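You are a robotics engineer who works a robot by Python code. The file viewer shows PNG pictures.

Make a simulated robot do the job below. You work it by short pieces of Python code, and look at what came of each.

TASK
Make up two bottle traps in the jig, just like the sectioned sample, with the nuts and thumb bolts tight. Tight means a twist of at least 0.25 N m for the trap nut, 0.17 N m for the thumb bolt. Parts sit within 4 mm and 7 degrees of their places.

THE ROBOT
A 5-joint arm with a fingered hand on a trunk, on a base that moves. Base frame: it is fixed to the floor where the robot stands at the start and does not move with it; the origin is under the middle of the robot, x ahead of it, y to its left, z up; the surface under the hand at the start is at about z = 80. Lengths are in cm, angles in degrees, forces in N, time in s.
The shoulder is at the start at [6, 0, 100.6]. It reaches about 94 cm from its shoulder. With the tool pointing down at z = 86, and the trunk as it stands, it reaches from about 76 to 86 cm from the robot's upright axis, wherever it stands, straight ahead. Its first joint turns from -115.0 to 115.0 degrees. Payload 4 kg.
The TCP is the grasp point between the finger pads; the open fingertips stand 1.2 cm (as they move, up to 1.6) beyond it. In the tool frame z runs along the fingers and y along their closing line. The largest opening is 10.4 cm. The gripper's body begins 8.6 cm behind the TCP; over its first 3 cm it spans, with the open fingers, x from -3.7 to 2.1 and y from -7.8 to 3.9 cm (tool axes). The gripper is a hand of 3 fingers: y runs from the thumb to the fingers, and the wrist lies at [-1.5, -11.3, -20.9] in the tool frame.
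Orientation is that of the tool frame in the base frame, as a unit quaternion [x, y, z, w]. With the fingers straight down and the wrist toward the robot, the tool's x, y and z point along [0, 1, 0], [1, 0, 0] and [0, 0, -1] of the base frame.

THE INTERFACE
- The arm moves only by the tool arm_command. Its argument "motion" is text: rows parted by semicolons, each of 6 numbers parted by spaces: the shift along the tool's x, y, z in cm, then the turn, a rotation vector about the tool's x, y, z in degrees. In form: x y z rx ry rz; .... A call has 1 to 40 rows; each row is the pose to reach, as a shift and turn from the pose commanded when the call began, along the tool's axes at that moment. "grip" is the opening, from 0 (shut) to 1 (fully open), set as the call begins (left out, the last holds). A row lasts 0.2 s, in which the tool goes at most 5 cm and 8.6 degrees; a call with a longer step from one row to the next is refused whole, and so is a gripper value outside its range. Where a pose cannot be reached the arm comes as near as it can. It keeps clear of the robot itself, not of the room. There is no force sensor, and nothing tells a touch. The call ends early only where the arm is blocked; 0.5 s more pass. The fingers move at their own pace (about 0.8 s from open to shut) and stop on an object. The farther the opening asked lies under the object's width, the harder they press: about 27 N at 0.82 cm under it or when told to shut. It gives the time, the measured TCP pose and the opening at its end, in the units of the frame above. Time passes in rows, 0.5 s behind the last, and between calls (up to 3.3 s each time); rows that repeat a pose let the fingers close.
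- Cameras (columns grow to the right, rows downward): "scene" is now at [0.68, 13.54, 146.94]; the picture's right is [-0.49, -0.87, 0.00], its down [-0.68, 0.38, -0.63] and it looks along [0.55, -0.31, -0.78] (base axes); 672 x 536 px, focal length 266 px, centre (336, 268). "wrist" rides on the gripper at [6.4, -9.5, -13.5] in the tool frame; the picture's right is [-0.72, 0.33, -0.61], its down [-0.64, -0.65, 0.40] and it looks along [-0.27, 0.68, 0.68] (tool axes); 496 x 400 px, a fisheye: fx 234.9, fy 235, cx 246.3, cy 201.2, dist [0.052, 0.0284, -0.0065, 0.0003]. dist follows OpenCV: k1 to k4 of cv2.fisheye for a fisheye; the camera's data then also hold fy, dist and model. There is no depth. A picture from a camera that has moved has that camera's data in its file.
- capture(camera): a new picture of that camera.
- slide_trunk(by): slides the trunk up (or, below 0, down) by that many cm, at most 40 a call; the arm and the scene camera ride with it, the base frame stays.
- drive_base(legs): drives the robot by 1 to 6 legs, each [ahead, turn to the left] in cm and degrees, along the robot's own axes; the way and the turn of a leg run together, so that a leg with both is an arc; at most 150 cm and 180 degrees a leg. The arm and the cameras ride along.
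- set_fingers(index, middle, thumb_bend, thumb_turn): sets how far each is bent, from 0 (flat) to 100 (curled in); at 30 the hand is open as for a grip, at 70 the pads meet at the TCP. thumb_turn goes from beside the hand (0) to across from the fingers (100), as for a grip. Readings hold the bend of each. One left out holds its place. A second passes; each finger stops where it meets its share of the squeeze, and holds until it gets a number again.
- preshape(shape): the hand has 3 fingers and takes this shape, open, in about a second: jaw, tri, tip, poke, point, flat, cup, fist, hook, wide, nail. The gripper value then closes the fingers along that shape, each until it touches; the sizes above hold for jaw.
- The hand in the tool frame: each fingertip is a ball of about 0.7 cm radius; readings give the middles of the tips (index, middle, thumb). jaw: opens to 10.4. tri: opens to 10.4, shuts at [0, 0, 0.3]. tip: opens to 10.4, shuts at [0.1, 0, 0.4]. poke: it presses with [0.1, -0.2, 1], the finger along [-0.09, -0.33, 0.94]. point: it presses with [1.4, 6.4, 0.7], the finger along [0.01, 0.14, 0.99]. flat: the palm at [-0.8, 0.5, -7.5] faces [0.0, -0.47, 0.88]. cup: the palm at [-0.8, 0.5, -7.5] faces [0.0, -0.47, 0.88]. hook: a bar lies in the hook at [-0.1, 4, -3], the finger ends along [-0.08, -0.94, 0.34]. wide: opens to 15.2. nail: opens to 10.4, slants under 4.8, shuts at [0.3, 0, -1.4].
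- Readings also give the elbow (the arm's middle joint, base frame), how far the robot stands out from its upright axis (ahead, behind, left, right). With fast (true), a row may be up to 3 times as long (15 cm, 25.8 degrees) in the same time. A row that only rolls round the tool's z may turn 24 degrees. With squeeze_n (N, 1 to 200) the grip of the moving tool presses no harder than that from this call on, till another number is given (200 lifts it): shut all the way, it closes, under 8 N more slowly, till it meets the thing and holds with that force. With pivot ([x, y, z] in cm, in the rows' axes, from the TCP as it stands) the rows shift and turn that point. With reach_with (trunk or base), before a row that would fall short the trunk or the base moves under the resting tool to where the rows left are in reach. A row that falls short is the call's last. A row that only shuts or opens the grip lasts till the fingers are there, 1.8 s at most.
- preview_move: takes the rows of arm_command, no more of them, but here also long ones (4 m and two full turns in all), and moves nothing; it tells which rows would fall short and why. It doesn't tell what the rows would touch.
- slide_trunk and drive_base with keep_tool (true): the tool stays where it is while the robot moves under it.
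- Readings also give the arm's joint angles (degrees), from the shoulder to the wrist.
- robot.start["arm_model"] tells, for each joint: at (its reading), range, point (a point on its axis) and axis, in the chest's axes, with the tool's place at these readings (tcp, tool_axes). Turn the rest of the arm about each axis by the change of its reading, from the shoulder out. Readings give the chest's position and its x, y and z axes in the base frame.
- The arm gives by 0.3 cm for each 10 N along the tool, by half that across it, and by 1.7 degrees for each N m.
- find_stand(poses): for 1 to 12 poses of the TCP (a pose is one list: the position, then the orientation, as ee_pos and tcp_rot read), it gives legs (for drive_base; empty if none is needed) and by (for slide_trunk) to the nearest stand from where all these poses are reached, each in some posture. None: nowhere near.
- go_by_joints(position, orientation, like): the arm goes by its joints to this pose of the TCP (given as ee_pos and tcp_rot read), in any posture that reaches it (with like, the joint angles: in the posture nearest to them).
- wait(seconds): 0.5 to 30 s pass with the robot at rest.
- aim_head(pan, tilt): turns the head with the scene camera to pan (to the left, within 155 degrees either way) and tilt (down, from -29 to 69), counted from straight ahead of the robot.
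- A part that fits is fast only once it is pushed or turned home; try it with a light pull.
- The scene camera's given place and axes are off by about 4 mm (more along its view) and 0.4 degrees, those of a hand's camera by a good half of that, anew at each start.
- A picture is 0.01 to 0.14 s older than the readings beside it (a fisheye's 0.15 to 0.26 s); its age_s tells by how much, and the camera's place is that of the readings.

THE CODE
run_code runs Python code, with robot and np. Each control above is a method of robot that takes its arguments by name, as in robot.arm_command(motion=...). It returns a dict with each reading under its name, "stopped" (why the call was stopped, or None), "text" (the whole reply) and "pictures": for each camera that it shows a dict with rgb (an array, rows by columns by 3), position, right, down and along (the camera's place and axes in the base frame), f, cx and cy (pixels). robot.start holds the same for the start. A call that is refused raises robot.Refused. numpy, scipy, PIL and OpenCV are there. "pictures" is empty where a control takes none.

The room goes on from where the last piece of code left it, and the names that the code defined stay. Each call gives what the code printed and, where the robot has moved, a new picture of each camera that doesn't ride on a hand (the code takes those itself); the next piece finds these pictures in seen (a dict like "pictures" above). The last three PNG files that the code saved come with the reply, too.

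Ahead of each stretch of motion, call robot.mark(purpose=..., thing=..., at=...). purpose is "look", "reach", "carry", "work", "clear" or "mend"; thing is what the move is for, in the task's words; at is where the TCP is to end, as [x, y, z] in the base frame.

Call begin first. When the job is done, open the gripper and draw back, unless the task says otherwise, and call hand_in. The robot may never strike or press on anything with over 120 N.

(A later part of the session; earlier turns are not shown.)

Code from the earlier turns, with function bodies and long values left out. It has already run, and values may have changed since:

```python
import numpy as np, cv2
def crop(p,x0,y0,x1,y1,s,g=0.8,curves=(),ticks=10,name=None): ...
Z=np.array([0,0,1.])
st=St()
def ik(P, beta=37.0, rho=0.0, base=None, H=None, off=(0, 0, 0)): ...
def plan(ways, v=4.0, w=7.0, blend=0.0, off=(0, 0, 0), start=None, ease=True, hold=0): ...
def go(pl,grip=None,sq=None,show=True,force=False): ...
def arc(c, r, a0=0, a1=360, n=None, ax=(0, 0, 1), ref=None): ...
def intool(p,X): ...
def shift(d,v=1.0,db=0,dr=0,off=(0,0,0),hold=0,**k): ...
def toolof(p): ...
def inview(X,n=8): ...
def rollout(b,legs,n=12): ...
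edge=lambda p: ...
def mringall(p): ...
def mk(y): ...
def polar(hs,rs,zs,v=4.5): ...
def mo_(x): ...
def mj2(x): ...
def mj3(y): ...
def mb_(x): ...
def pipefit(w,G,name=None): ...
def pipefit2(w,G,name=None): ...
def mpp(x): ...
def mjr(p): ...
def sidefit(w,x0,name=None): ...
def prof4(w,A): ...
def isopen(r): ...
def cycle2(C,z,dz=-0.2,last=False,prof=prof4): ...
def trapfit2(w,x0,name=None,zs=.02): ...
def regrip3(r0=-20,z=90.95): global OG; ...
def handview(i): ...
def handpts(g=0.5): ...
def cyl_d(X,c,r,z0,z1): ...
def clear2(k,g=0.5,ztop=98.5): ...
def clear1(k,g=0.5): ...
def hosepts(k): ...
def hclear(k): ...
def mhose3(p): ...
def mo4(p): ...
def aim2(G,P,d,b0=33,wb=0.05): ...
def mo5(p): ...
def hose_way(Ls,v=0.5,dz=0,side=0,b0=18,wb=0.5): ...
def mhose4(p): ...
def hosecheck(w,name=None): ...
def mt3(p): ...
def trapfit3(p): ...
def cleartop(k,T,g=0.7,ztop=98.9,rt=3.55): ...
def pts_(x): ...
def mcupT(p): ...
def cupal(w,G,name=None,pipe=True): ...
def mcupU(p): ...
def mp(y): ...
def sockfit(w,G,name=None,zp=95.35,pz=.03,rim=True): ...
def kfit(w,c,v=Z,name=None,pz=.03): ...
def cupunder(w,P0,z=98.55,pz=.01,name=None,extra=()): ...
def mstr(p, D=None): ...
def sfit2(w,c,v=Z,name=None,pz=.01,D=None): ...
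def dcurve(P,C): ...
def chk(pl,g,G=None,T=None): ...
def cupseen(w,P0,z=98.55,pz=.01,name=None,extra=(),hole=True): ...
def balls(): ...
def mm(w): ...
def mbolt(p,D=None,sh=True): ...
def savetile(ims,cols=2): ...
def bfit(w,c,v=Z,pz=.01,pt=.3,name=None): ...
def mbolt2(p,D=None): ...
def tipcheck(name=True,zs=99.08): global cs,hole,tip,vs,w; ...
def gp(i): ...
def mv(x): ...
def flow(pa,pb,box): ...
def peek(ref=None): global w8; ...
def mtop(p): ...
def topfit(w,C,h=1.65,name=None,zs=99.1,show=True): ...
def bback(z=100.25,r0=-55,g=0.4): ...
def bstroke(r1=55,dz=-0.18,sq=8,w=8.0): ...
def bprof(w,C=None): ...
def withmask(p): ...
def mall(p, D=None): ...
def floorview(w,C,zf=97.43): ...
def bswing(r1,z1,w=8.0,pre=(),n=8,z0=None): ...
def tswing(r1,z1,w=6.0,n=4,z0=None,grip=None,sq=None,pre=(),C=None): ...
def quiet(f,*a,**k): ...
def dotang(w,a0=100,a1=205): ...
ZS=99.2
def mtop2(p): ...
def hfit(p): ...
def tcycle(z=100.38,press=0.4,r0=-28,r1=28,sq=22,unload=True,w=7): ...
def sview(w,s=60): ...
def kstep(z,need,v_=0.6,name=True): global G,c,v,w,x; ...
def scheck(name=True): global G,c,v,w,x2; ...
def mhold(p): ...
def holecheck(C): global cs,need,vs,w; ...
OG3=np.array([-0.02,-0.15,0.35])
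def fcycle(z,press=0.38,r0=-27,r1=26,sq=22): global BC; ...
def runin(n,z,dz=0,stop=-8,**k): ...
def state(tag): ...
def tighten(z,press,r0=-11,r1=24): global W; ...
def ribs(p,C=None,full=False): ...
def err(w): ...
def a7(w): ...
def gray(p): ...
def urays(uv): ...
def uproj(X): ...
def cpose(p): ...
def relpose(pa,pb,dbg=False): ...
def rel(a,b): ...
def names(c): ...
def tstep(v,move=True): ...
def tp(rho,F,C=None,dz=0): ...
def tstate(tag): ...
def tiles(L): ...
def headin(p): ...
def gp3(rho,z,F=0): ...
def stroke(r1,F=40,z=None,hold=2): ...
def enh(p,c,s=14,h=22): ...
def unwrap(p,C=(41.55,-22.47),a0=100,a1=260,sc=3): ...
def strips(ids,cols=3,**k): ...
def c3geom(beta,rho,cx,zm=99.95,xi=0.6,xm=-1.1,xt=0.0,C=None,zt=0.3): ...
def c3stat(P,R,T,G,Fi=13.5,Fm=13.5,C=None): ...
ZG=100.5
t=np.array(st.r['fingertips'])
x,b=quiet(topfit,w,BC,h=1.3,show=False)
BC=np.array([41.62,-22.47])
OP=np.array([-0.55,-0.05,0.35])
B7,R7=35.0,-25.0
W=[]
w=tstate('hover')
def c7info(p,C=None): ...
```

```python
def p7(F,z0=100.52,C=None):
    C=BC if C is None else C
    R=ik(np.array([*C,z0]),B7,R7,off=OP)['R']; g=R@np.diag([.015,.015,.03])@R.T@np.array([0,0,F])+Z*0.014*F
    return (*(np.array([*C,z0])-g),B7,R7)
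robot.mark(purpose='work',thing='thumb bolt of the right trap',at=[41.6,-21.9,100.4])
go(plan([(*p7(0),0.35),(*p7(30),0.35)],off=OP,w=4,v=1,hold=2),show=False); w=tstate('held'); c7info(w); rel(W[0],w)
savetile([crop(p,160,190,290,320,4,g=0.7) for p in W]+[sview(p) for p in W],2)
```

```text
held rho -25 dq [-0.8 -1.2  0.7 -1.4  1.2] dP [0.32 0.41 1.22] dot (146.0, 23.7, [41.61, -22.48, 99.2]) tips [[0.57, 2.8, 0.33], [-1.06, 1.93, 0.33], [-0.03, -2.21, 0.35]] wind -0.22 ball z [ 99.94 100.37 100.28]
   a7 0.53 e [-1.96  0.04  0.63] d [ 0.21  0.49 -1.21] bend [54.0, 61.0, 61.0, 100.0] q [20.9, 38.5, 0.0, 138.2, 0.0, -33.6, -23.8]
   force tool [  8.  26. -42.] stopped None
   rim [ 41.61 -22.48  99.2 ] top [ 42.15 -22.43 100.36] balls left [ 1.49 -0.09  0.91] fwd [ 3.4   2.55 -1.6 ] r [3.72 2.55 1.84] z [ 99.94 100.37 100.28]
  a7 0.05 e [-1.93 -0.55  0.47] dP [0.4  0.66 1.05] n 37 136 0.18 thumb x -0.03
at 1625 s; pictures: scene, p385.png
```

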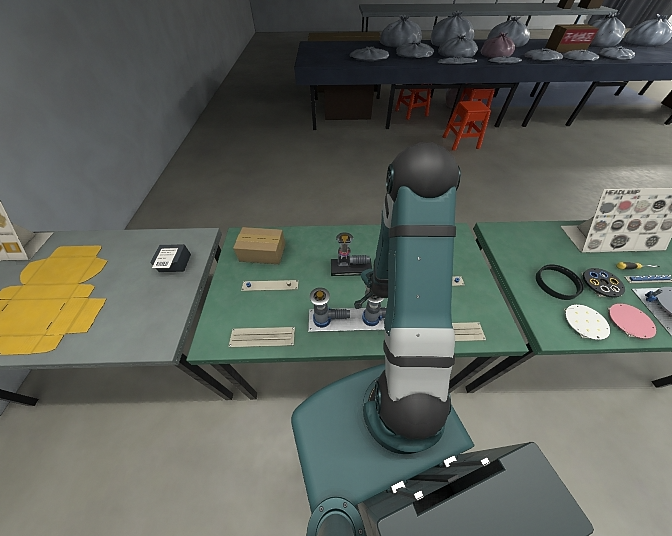

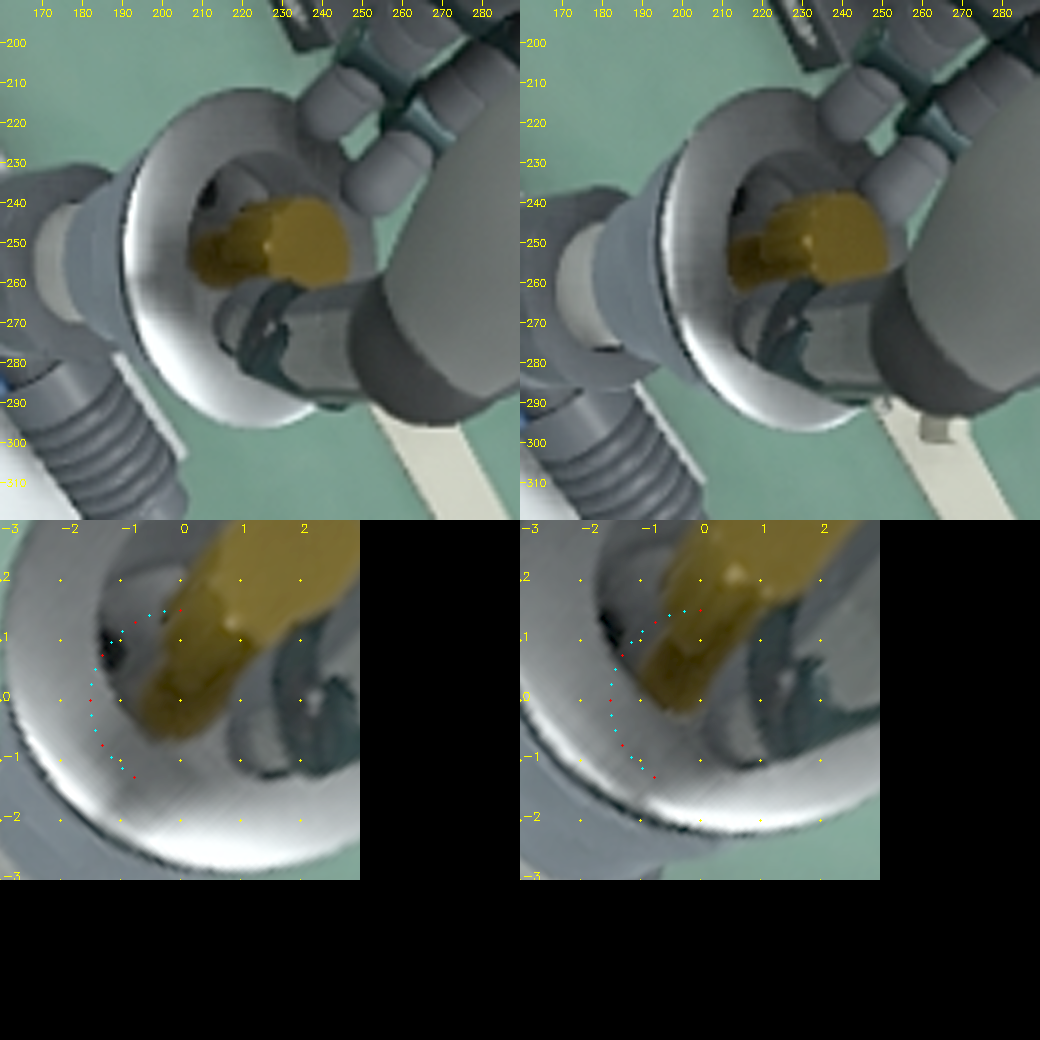

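```python
for C0 in ((42.0,-21.9),(42.1,-22.1),(41.9,-22.0)):
    c7info(W[-1],np.array(C0))
p=W[-1]; x,b=quiet(topfit,p,np.array([42.0,-21.95]),h=1.33,show=False); print(x.round(2))
cs=[k[1][0] for k in mtop(p)(x)]
savetile([crop(p,170,195,280,305,6,g=0.7,curves=cs),crop(p,100,180,300,380,3.3,g=0.8)],2)
```

```text
rim [ 42.1  -22.07  99.2 ] top [ 42.12 -22.05 100.53] balls left [ 1.15 -0.43  0.57] fwd [ 2.85  2.   -2.15] r [3.08 2.05 2.22] z [ 99.94 100.37 100.28]
   rim [ 42.1  -22.07  99.2 ] top [ 42.11 -22.05 100.53] balls left [ 1.15 -0.43  0.57] fwd [ 2.85  2.   -2.15] r [3.08 2.05 2.22] z [ 99.94 100.37 100.28]
   rim [ 42.11 -22.07  99.2 ] top [ 42.12 -22.05 100.53] balls left [ 1.15 -0.43  0.57] fwd [ 2.85  2.   -2.15] r [3.08 2.04 2.22] z [ 99.94 100.37 100.28]
[ 42.07 -22.05  99.26  -0.99   2.97   1.29  -0.03  -0.  ]
at 1625 s; pictures: p386.png
```

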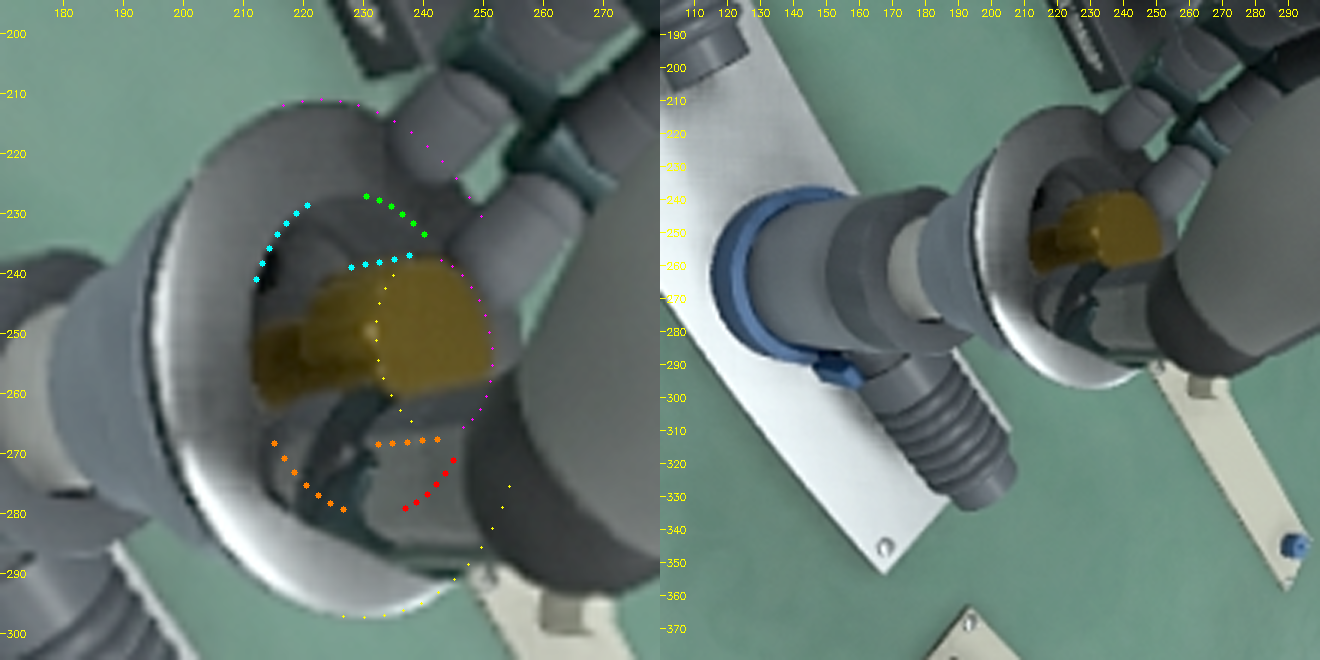

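```python
I7=np.array([0.57,2.8,0.35]); zi=(st.P+st.R@I7)[2]; c=st.P+st.R@OP+np.array([-0.18,-0.2,0])
B7,R7=37.0,-21.0
R=ik(c,B7,R7,off=OP)['R']; c[2]=zi-(R@(I7-OP))[2]+0.05
go(plan([(*c,B7,R7,0.2)],off=OP,w=2,v=1,hold=2),show=False); w=tstate('held'); cc,lf,fw=c7info(w,np.array([41.9,-22.2]))
savetile([crop(p,160,190,290,320,4,g=0.7) for p in W[-2:]],2)
```

```text
held rho -21 dq [-0.9 -1.4  0.7 -0.8  0.5] dP [0.41 0.67 1.3 ] dot (131.0, 30.5, [41.64, -22.46, 99.2]) tips [[0.26, 2.59, 0.47], [-1.07, 1.78, 0.24], [0.02, -2.48, 0.36]] wind -0.43 ball z [ 99.98 100.5  100.16]
   a7 -0.31 e [-1.71 -0.21 -0.23] d [ 0.36  0.44 -1.29] bend [55.0, 63.0, 62.0, 100.0] q [21.5, 39.0, 0.0, 139.3, 0.0, -36.8, -20.5]
   force tool [ 23.  28. -45.] stopped None
   rim [ 41.64 -22.46  99.2 ] top [ 41.91 -22.24 100.38] balls left [ 1.09 -0.16  0.88] fwd [ 2.89  2.08 -2.18] r [3.09 2.09 2.35] z [ 99.98 100.5  100.16]
at 1627 s; pictures: scene, p387.png
```

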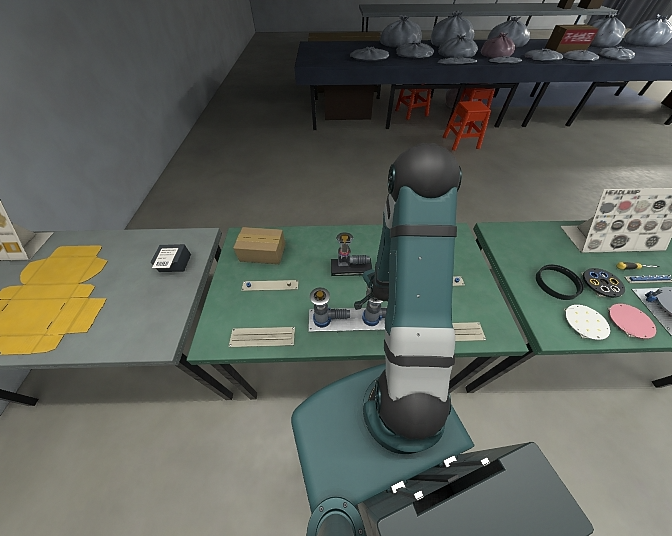

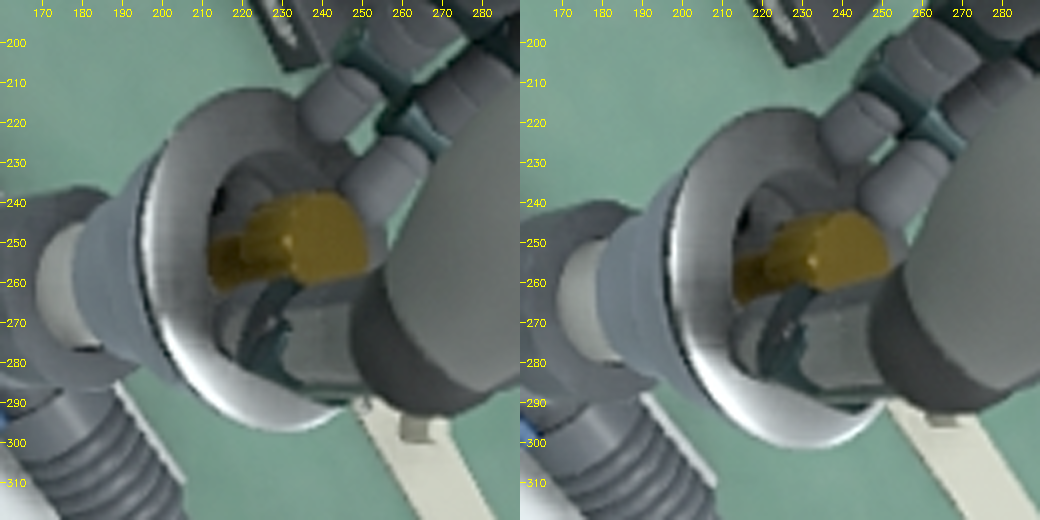

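```python
p=W[-1]; ims=[]
for C0 in ((41.5,-22.5),(41.9,-22.2),(41.7,-22.3),(41.4,-22.2)):
    x,b=quiet(topfit,p,np.array(C0),h=1.33,show=False); c,v,_=quiet(sfit2,p,np.array([*C0,ZS]),Z,pz=.01); print(x.round(2),b.round(2),c.round(2),v.round(3))
rel(W[-2],W[-1])
t=np.array(p['r']['fingertips']); Pt,Rt=toolof(p); B=t@Rt.T+Pt
C,Rc=cpose(p)
def ballc(b): 
    d=b-C; d/=np.linalg.norm(d); return arc(b,0.7,ax=d,n=24)
ims=[crop(p,170,195,280,305,7,g=0.7,curves=[arc(c,3.555,ax=v,n=60),arc(c+v*.085,2.198,ax=v,n=40),arc(c+v*1.33,1.18,ax=v,n=24)]+[ballc(b) for b in B]),crop(p,170,195,280,305,7,g=0.7)]
savetile(ims,2)
```

```text
[ 41.71 -22.53  99.14  -0.51   1.01   1.3   -0.07  -0.  ] [ 41.68 -22.57 100.43] [ 41.64 -22.47  99.2 ] [ 0.025 -0.003  1.   ]
[ 41.95 -22.23  98.9   -1.88   0.29   1.49  -0.08   0.  ] [ 41.91 -22.24 100.38] [ 41.64 -22.46  99.2 ] [ 0.025 -0.005  1.   ]
[ 41.72 -22.53  99.14  -0.77   0.99   1.29  -0.08  -0.  ] [ 41.69 -22.57 100.43] [ 41.64 -22.46  99.2 ] [ 0.025 -0.004  1.   ]
[ 41.71 -22.53  99.13  -0.51   1.04   1.3   -0.07  -0.  ] [ 41.69 -22.57 100.43] [ 41.64 -22.47  99.2 ] [ 0.025 -0.004  1.   ]
  a7 -0.77 e [ 0.18 -0.19 -0.83] dP [0.01 0.14 0.1 ] n 33 130 0.15 thumb x 0.02
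Traceback (most recent call last):
  File "code500", line 10, in <module>
    ims=[crop(p,170,195,280,305,7,g=0.7,curves=[arc(c,3.555,ax=v,n=60),arc(c+v*.085,2.198,ax=v,n=40),arc(c+v*1.33,1.18,ax=v,n=24)]+[ballc(b) for b in B]),crop(p,170,195,280,305,7,g=0.7)]
         ~~~~^^^^^^^^^^^^^^^^^^^^^^^^^^^^^^^^^^^^^^^^^^^^^^^^^^^^^^^^^^^^^^^^^^^^^^^^^^^^^^^^^^^^^^^^^^^^^^^^^^^^^^^^^^^^^^^^^^^^^^^^^^^^^^^^^^^^^^^^^^^^
ValueError: operands could not be broadcast together with shapes (3,6) (2,)
at 1627 s; pictures: none, as the robot has not moved
```

```python
def ov(p,C0,box=(170,195,280,305),s=7):
    c,v,_=quiet(sfit2,p,np.array([*C0,ZS]),Z,pz=.01); t=np.array(p['r']['fingertips']); Pt,Rt=toolof(p); B=t@Rt.T+Pt; Cc,Rc=cpose(p)
    def ring(c,r,ax,n=40):
        ax=ax/np.linalg.norm(ax); u=np.cross(ax,[0.3,0.5,0.1]); u/=np.linalg.norm(u); w_=np.cross(ax,u); a=np.linspace(0,2*np.pi,n)
        return c+r*np.outer(np.cos(a),u)+r*np.outer(np.sin(a),w_)
    return crop(p,*box,s,g=0.7,curves=[ring(c,3.555,v,70),ring(c+v*.085,2.198,v),ring(c+v*1.33,1.18,v,24)]+[ring(b,0.7,b-Cc,24) for b in B])
savetile([ov(W[-2],(42.1,-22.07),s=6),ov(W[-1],(41.65,-22.45),s=6)],2)
```

```text
at 1627 s; pictures: p388.png
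```

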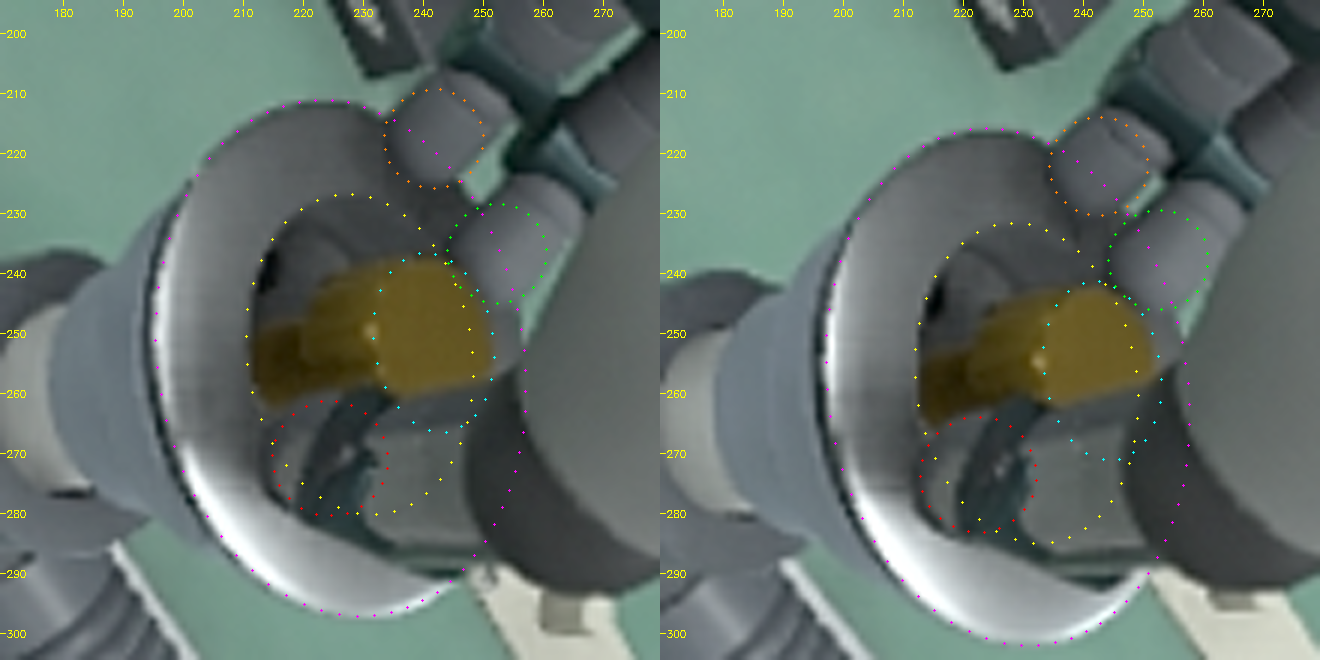

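```python
B7,R7=33.5,-20.0; BC=np.array([41.62,-22.5])
def p7(F,dz=0,C=None):
    C=BC if C is None else C
    R=ik(np.array([*C,100.4]),B7,R7,off=OP)['R']; zi=-(R@(np.array([0.56,2.9,0.37])-OP))[2]
    g=R@np.diag([.015,.015,.03])@R.T@np.array([0,0,F])+Z*0.004*F+np.array([0.008,0.008,0])*F
    return (*(np.array([*C,100.12+zi+dz])-g),B7,R7)
print(p7(0),p7(32),st.P+st.R@OP)
go(plan([(*p7(0,0.25),0.4)],off=OP,w=3,v=1,hold=2),show=False); W=[]; w=tstate('hover'); c7info(w)
savetile([ov(w,BC,s=6)],1)
```

```text
(np.float64(41.62), np.float64(-22.5), np.float64(100.60761458465248), 33.5, -20.0) (np.float64(41.32991762776308), np.float64(-22.84757429137998), np.float64(99.54040568642762), 33.5, -20.0) [ 41.423 -22.779  99.118]
hover rho -20 dq [-0.1  0.2  0.3 -0.7 -0.1] dP [-0.18  0.08 -0.14] dot (141.0, 38.0, [41.53, -22.52, 99.2]) tips [[0.6, 2.89, 0.45], [-1.08, 2.05, 0.4], [-0.02, -2.13, 0.35]] wind -0.22 ball z [100.15 100.59 100.79]
   a7 -0.12 e [-0.16 -0.12 -0.06] d [ 0.1  -0.14  0.14] bend [53.0, 59.0, 59.0, 100.0] q [22.0, 36.5, 0.0, 137.8, 0.0, -28.0, -20.1]
   force tool [  7. -10.   5.] stopped None
   rim [ 41.53 -22.52  99.2 ] top [ 41.5  -22.58 100.45] balls left [ 1.2  -0.44  0.61] fwd [ 2.84  2.03 -2.14] r [3.08 2.08 2.23] z [100.15 100.59 100.79]
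at 1629 s; pictures: scene, p389.png
```

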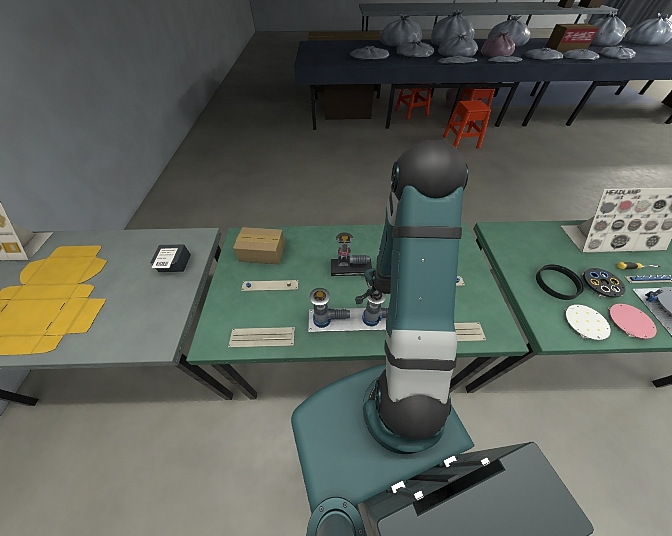

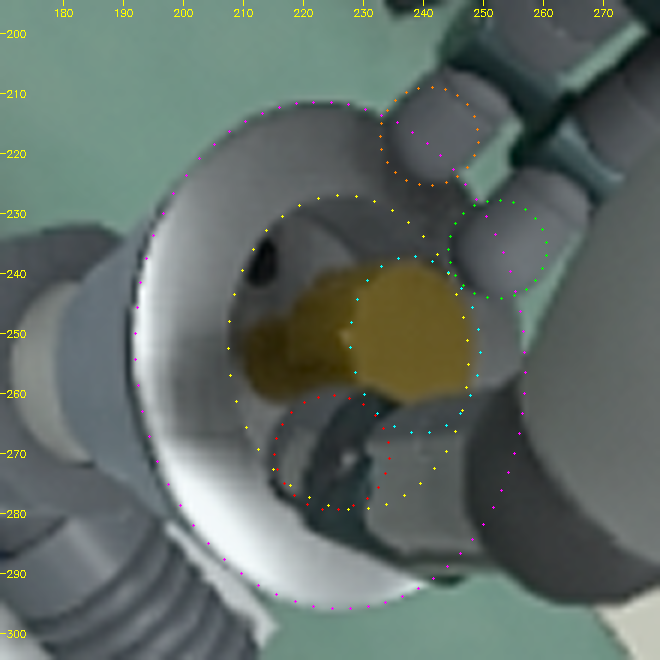

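```python
BC=BC+np.array([0,-0.05])
go(plan([(*p7(0,0.1),0.3),(*p7(34),0.3)],off=OP,w=4,v=1,hold=2),show=False); w=tstate('held'); rel(W[0],w)
for C0 in ((41.6,-22.5),(42.0,-22.1)): c7info(w,np.array(C0))
savetile([ov(w,BC,s=6),ov(w,(42.0,-22.1),s=6)],2)
```

```text
held rho -20 dq [-0.8 -1.   0.7 -1.4  0.8] dP [0.43 0.66 0.93] dot (144.0, 32.6, [41.97, -22.21, 99.2]) tips [[0.66, 2.89, 0.4], [-1.08, 2.05, 0.4], [-0.02, -2.13, 0.35]] wind -0.19 ball z [ 99.86 100.23 100.32]
   a7 0.09 e [-1.81 -0.09  0.17] d [ 0.4   0.43 -0.96] bend [53.0, 59.0, 59.0, 100.0] q [21.9, 38.0, 0.0, 137.7, 0.0, -30.9, -19.2]
   force tool [ 28.  27. -34.] stopped None
  a7 0.06 e [-1.29 -0.17  0.2 ] dP [0.57 0.67 0.83] n 55 133 0.16 thumb x -0.02
   rim [ 41.83 -22.12  99.51] top [ 42.16 -22.3  100.34] balls left [ 0.99 -0.72  0.33] fwd [ 2.87  2.05 -2.13] r [3.04 2.17 2.15] z [ 99.86 100.23 100.32]
   rim [ 41.97 -22.21  99.2 ] top [ 42.   -22.23 100.45] balls left [ 1.09 -0.62  0.43] fwd [ 2.74  1.92 -2.26] r [2.95 2.02 2.3 ] z [ 99.86 100.23 100.32]
at 1631 s; pictures: scene, p390.png
```

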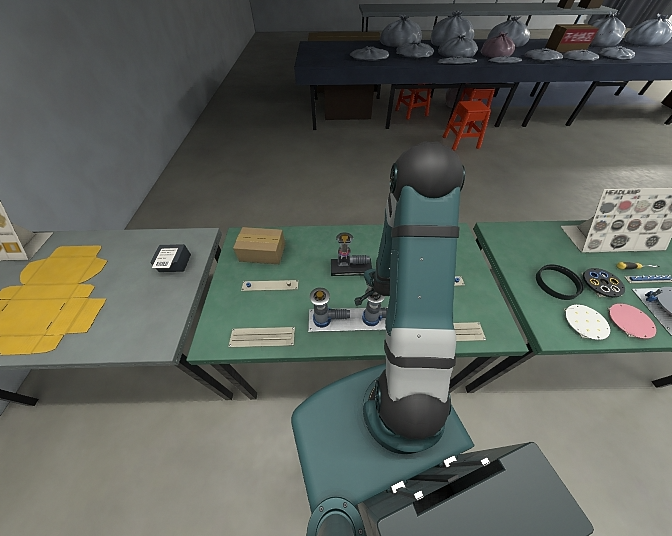

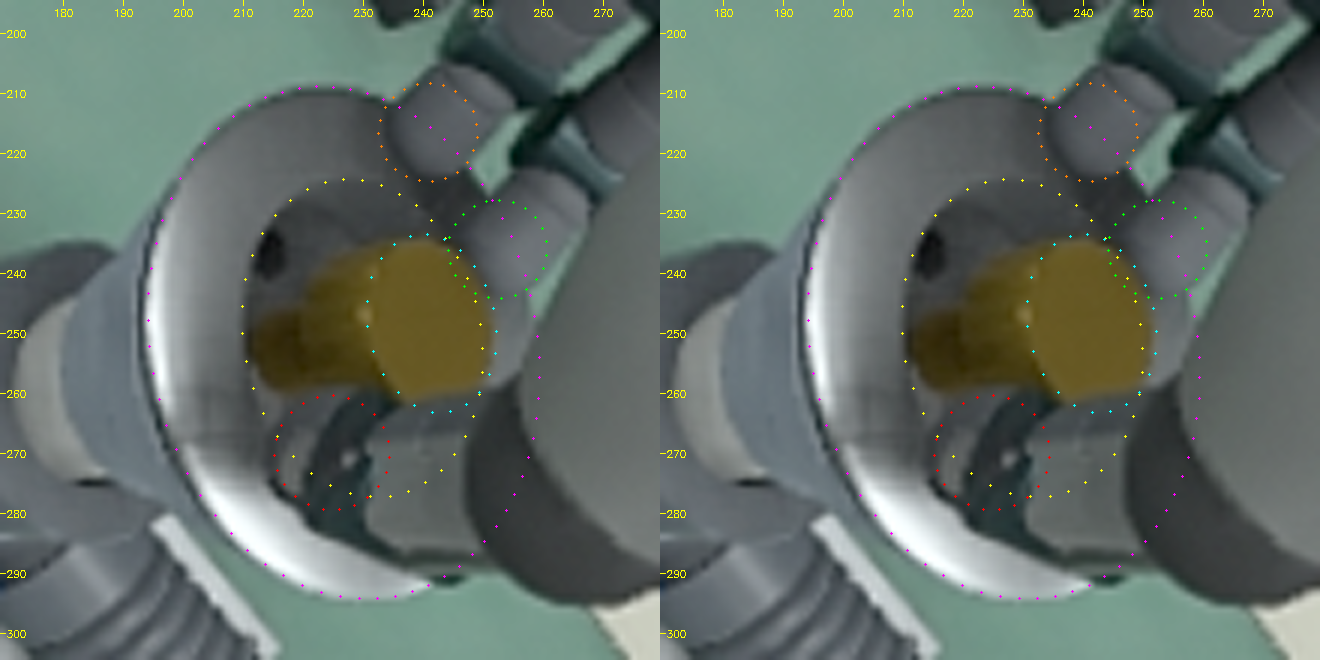

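```python
wb=W[-1]; CL=np.array([41.97,-22.21])
def c7step(tag,**k):
    st.r=robot.set_fingers(**k); w=tstate(tag); rel(wb,w); c7info(w,CL)
    savetile([ov(p,CL,s=5) for p in W[-3:]]+[np.pad(unwrap(p,C=CL),((0,0),(0,0),(0,0))) for p in W[-3:]],3); return w
w=c7step('pinch',middle=71,thumb_bend=70)
```

```text
pinch rho -20 dq [-0.4 -1.3  0.9 -1.4  0.6] dP [0.32 0.22 1.04] dot (133.0, 8.2, [41.48, -22.69, 99.2]) tips [[0.71, 3.3, 0.46], [-1.11, 2.12, 0.86], [0.1, -0.78, 0.42]] wind -0.30 ball z [ 99.89  99.92 100.28]
   a7 0.16 e [-1.78 -0.17  0.33] d [ 0.08  0.26 -1.02] bend [50.0, 56.0, 73.0, 100.0] q [22.3, 37.7, 0.0, 137.9, 0.0, -30.9, -19.4]
   force tool [  2.  17. -35.] stopped None
  a7 -0.09 e [ 0.05 -0.32  0.13] dP [-0.17 -0.33  0.01] n 53 127 0.09 thumb x 0.1
   rim [ 42.26 -22.49  99.2 ] top [ 42.05 -22.37 100.68] balls left [ 1.11 -0.75  0.52] fwd [ 2.71  1.53 -1.35] r [2.93 1.7  1.45] z [ 99.89  99.92 100.28]
at 1633 s; pictures: scene, p391.png
```

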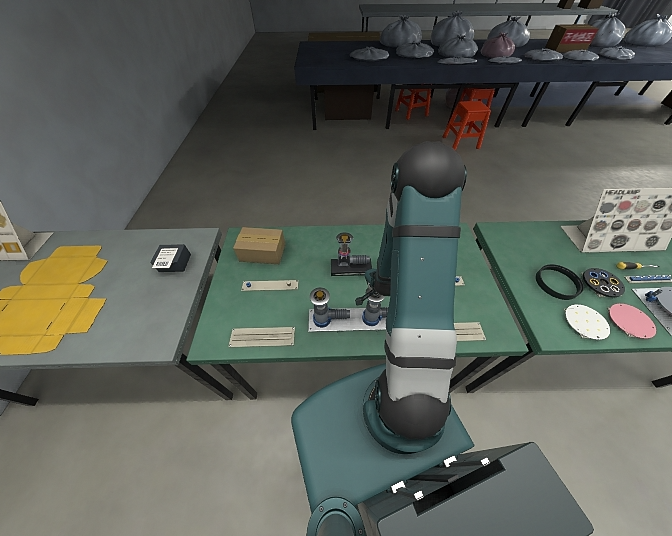

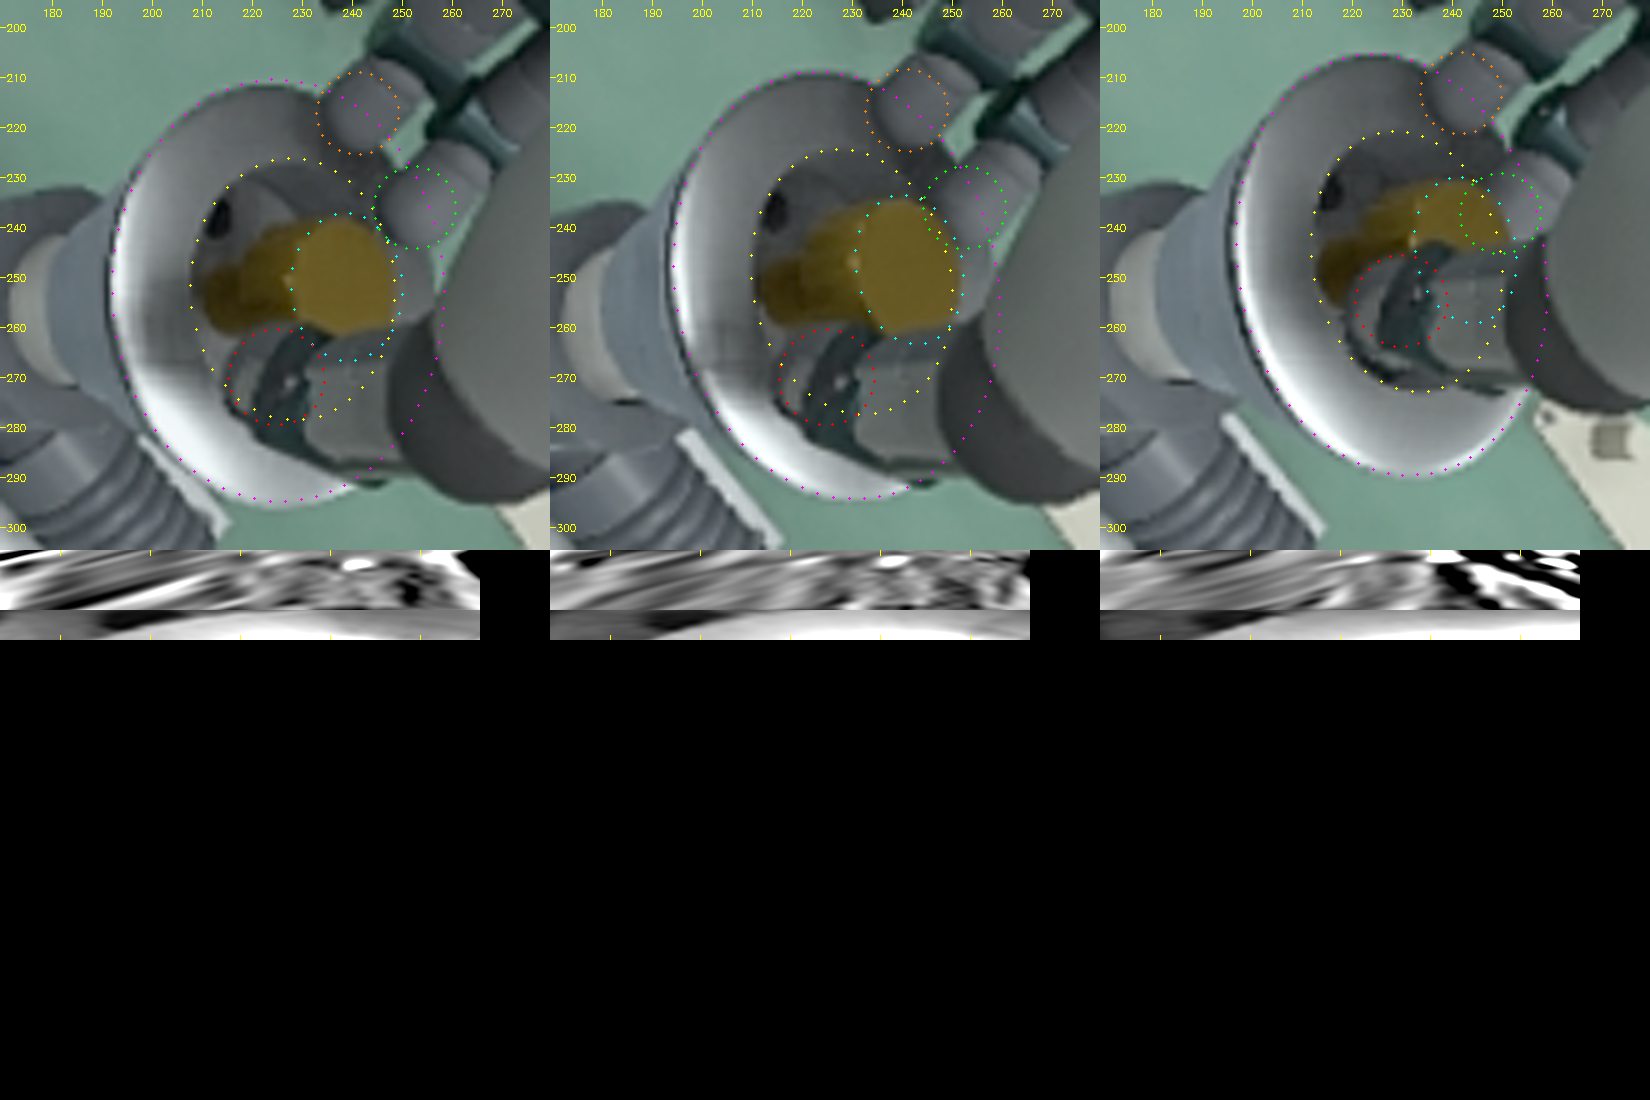

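```python
wp=W[-1]; CL=np.array([42.2,-22.45])
w=c7step('thumb98',thumb_turn=98); rel(wp,w)
```

```text
thumb98 rho -20 dq [-0.5 -1.1  0.7 -1.1  0.5] dP [0.18 0.31 0.82] dot (150.0, 29.0, [41.69, -22.37, 99.42]) tips [[0.64, 2.7, 0.34], [-1.13, 1.79, 0.84], [0.4, -1.3, 0.3]] wind -0.65 ball z [ 99.9   99.81 100.23]
   a7 0.05 e [-1.6  -0.17  0.19] d [ 0.06  0.25 -0.86] bend [55.0, 59.0, 67.0, 100.0] q [22.2, 37.9, 0.0, 137.7, 0.0, -30.6, -19.5]
   force tool [  6.  12. -29.] stopped None
  a7 -0.15 e [ 0.11 -0.24  0.  ] dP [-0.04 -0.23 -0.11] n 53 127 0.08 thumb x 0.4
   rim [ 41.84 -22.48  99.21] top [ 41.96 -22.59 100.15] balls left [ 0.99 -0.85  0.76] fwd [ 2.51  1.59 -1.48] r [2.7  1.8  1.66] z [ 99.9   99.81 100.23]
  a7 -0.05 e [ 0.06  0.11 -0.15] dP [ 0.13  0.07 -0.1 ] n 60 129 0.05 thumb x 0.4
at 1634 s; pictures: scene, p392.png
```

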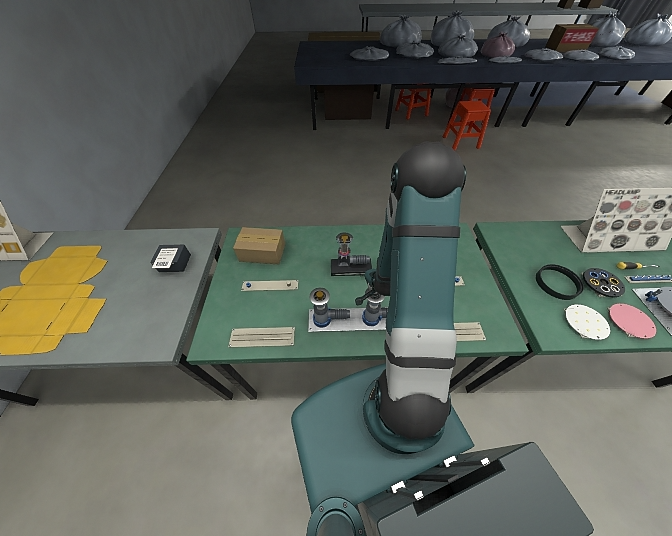

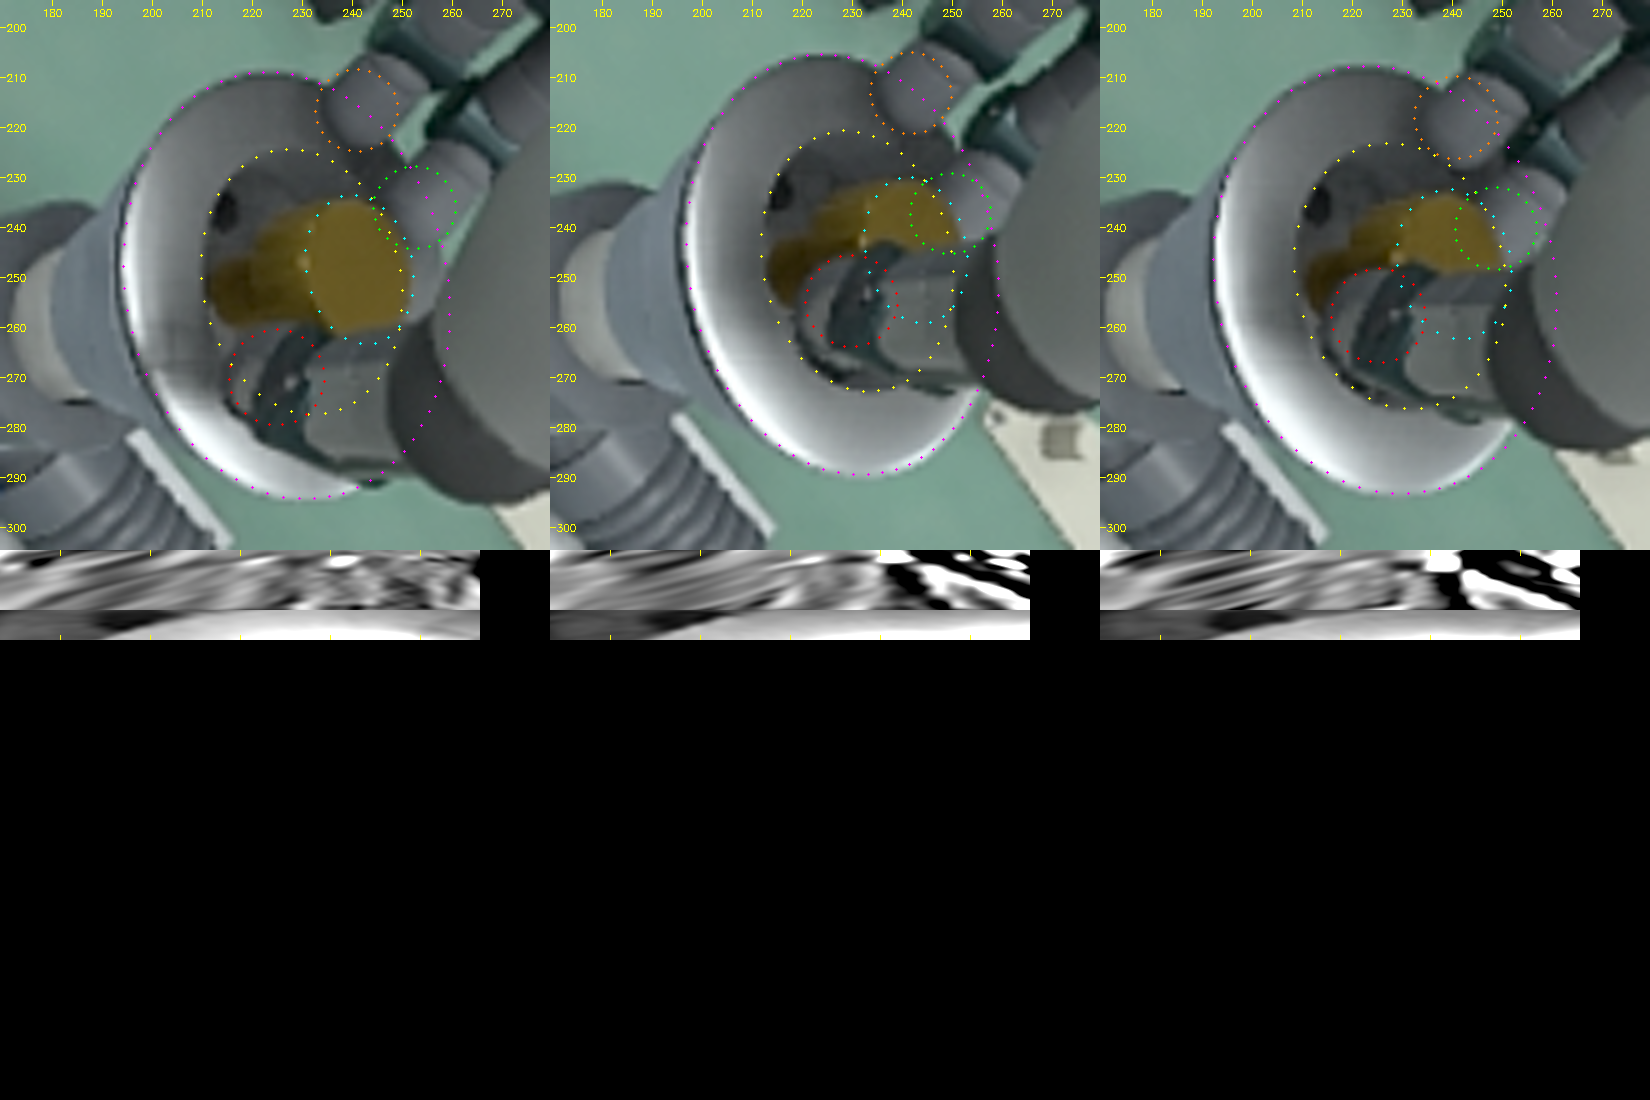

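```python
wp=W[-1]; CL=np.array([42.0,-22.45])
w=c7step('squeeze',middle=74,thumb_bend=71); rel(wp,w)
```

```text
squeeze rho -20 dq [-0.5 -1.1  0.9 -1.7  0.6] dP [0.16 0.37 0.83] dot (142.0, 30.7, [41.67, -22.26, 99.2]) tips [[0.56, 2.81, 0.35], [-1.12, 2.05, 0.86], [0.36, -1.12, 0.4]] wind -0.64 ball z [ 99.84  99.7  100.05]
   a7 0.14 e [-1.71 -0.19  0.33] d [ 0.18  0.28 -0.82] bend [54.0, 57.0, 70.0, 100.0] q [22.2, 37.9, 0.0, 137.9, 0.0, -31.2, -19.4]
   force tool [ 12.  13. -29.] stopped None
  a7 -0.03 e [ 0.11 -0.18  0.1 ] dP [-0.06 -0.3  -0.22] n 53 127 0.09 thumb x 0.36
   rim [ 41.78 -22.33  99.2 ] top [ 41.62 -22.25 100.55] balls left [ 0.85 -0.89  0.65] fwd [ 2.7   1.93 -1.23] r [2.83 2.13 1.39] z [ 99.84  99.7  100.05]
  a7 0.04 e [ 0.05 -0.07  0.1 ] dP [ 0.02 -0.01 -0.14] n 51 127 0.06 thumb x 0.36
at 1636 s; pictures: scene, p393.png
```

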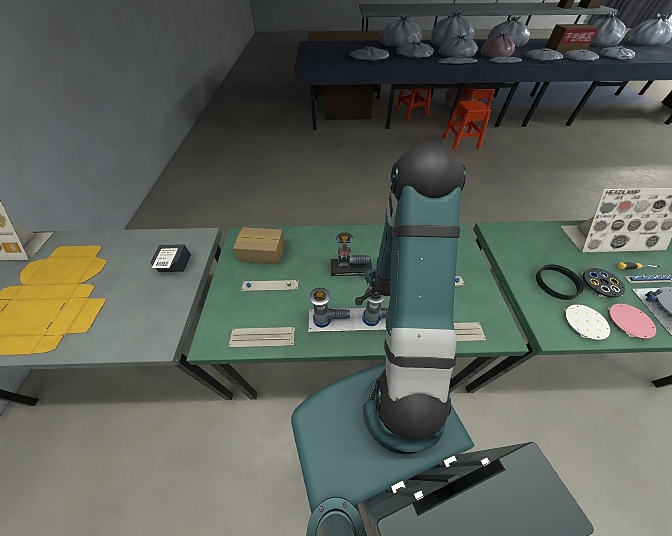

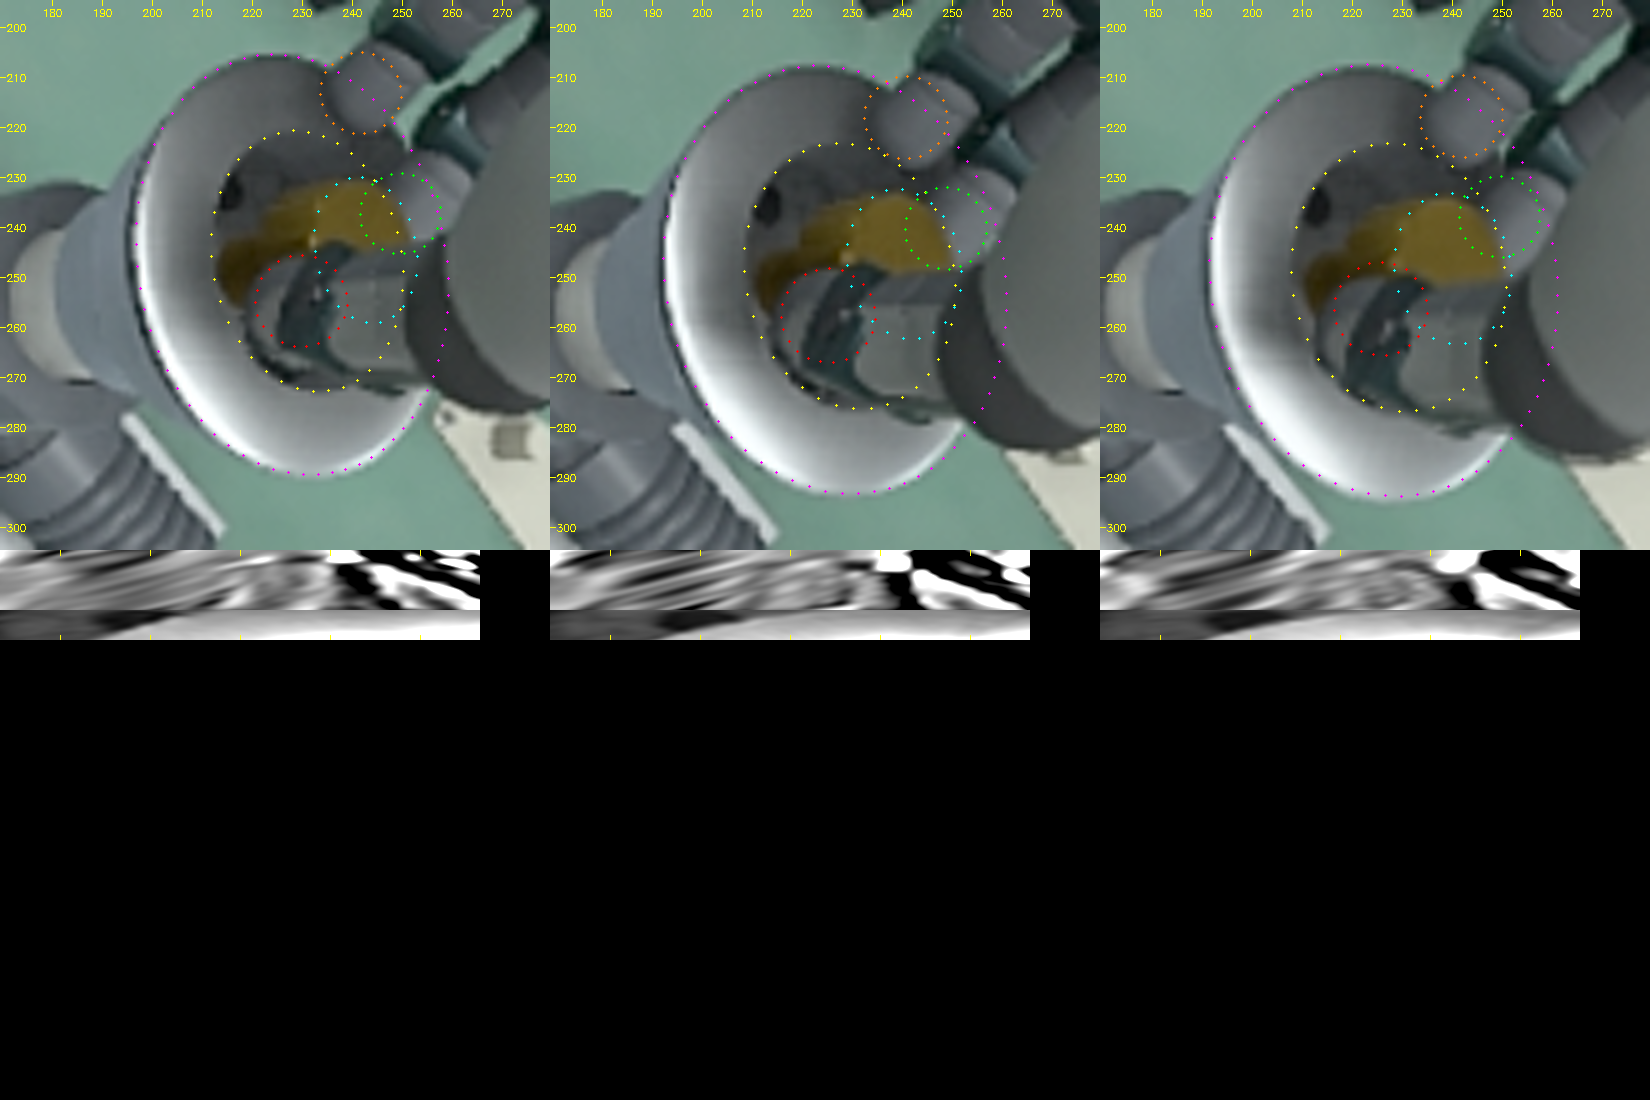

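```python
wp=W[-1]; CL=np.array([41.9,-22.4])
w=c7step('thumb96',middle=72,thumb_bend=71,thumb_turn=96); rel(wp,w)
```

```text
thumb96 rho -20 dq [-0.8 -1.3  0.6 -0.7  0.6] dP [0.31 0.59 0.84] dot (149.0, 6.1, [41.83, -22.3, 99.2]) tips [[0.61, 2.72, 0.35], [-1.19, 1.59, 0.59], [0.83, -1.19, 0.48]] wind -1.12 ball z [ 99.97 100.15 100.04]
   a7 -0.17 e [-1.52 -0.13 -0.12] d [ 0.41  0.34 -1.02] bend [55.0, 61.0, 73.0, 96.0] q [21.9, 37.7, 0.0, 137.6, 0.0, -30.2, -19.4]
   force tool [ 27.  21. -33.] stopped None
  a7 -0.22 e [ 0.05 -0.08 -0.21] dP [-0.07 -0.02  0.07] n 53 127 0.06 thumb x 0.83
   rim [ 42.06 -21.91  99.2 ] top [ 42.04 -22.73 100.5 ] balls left [ 0.77 -1.04  0.96] fwd [ 2.37  1.25 -1.54] r [2.5  1.63 1.81] z [ 99.97 100.15 100.04]
  a7 -0.18 e [-0.07  0.1  -0.3 ] dP [-0.01  0.28  0.29] n 46 114 0.09 thumb x 0.83
at 1637 s; pictures: scene, p394.png
```

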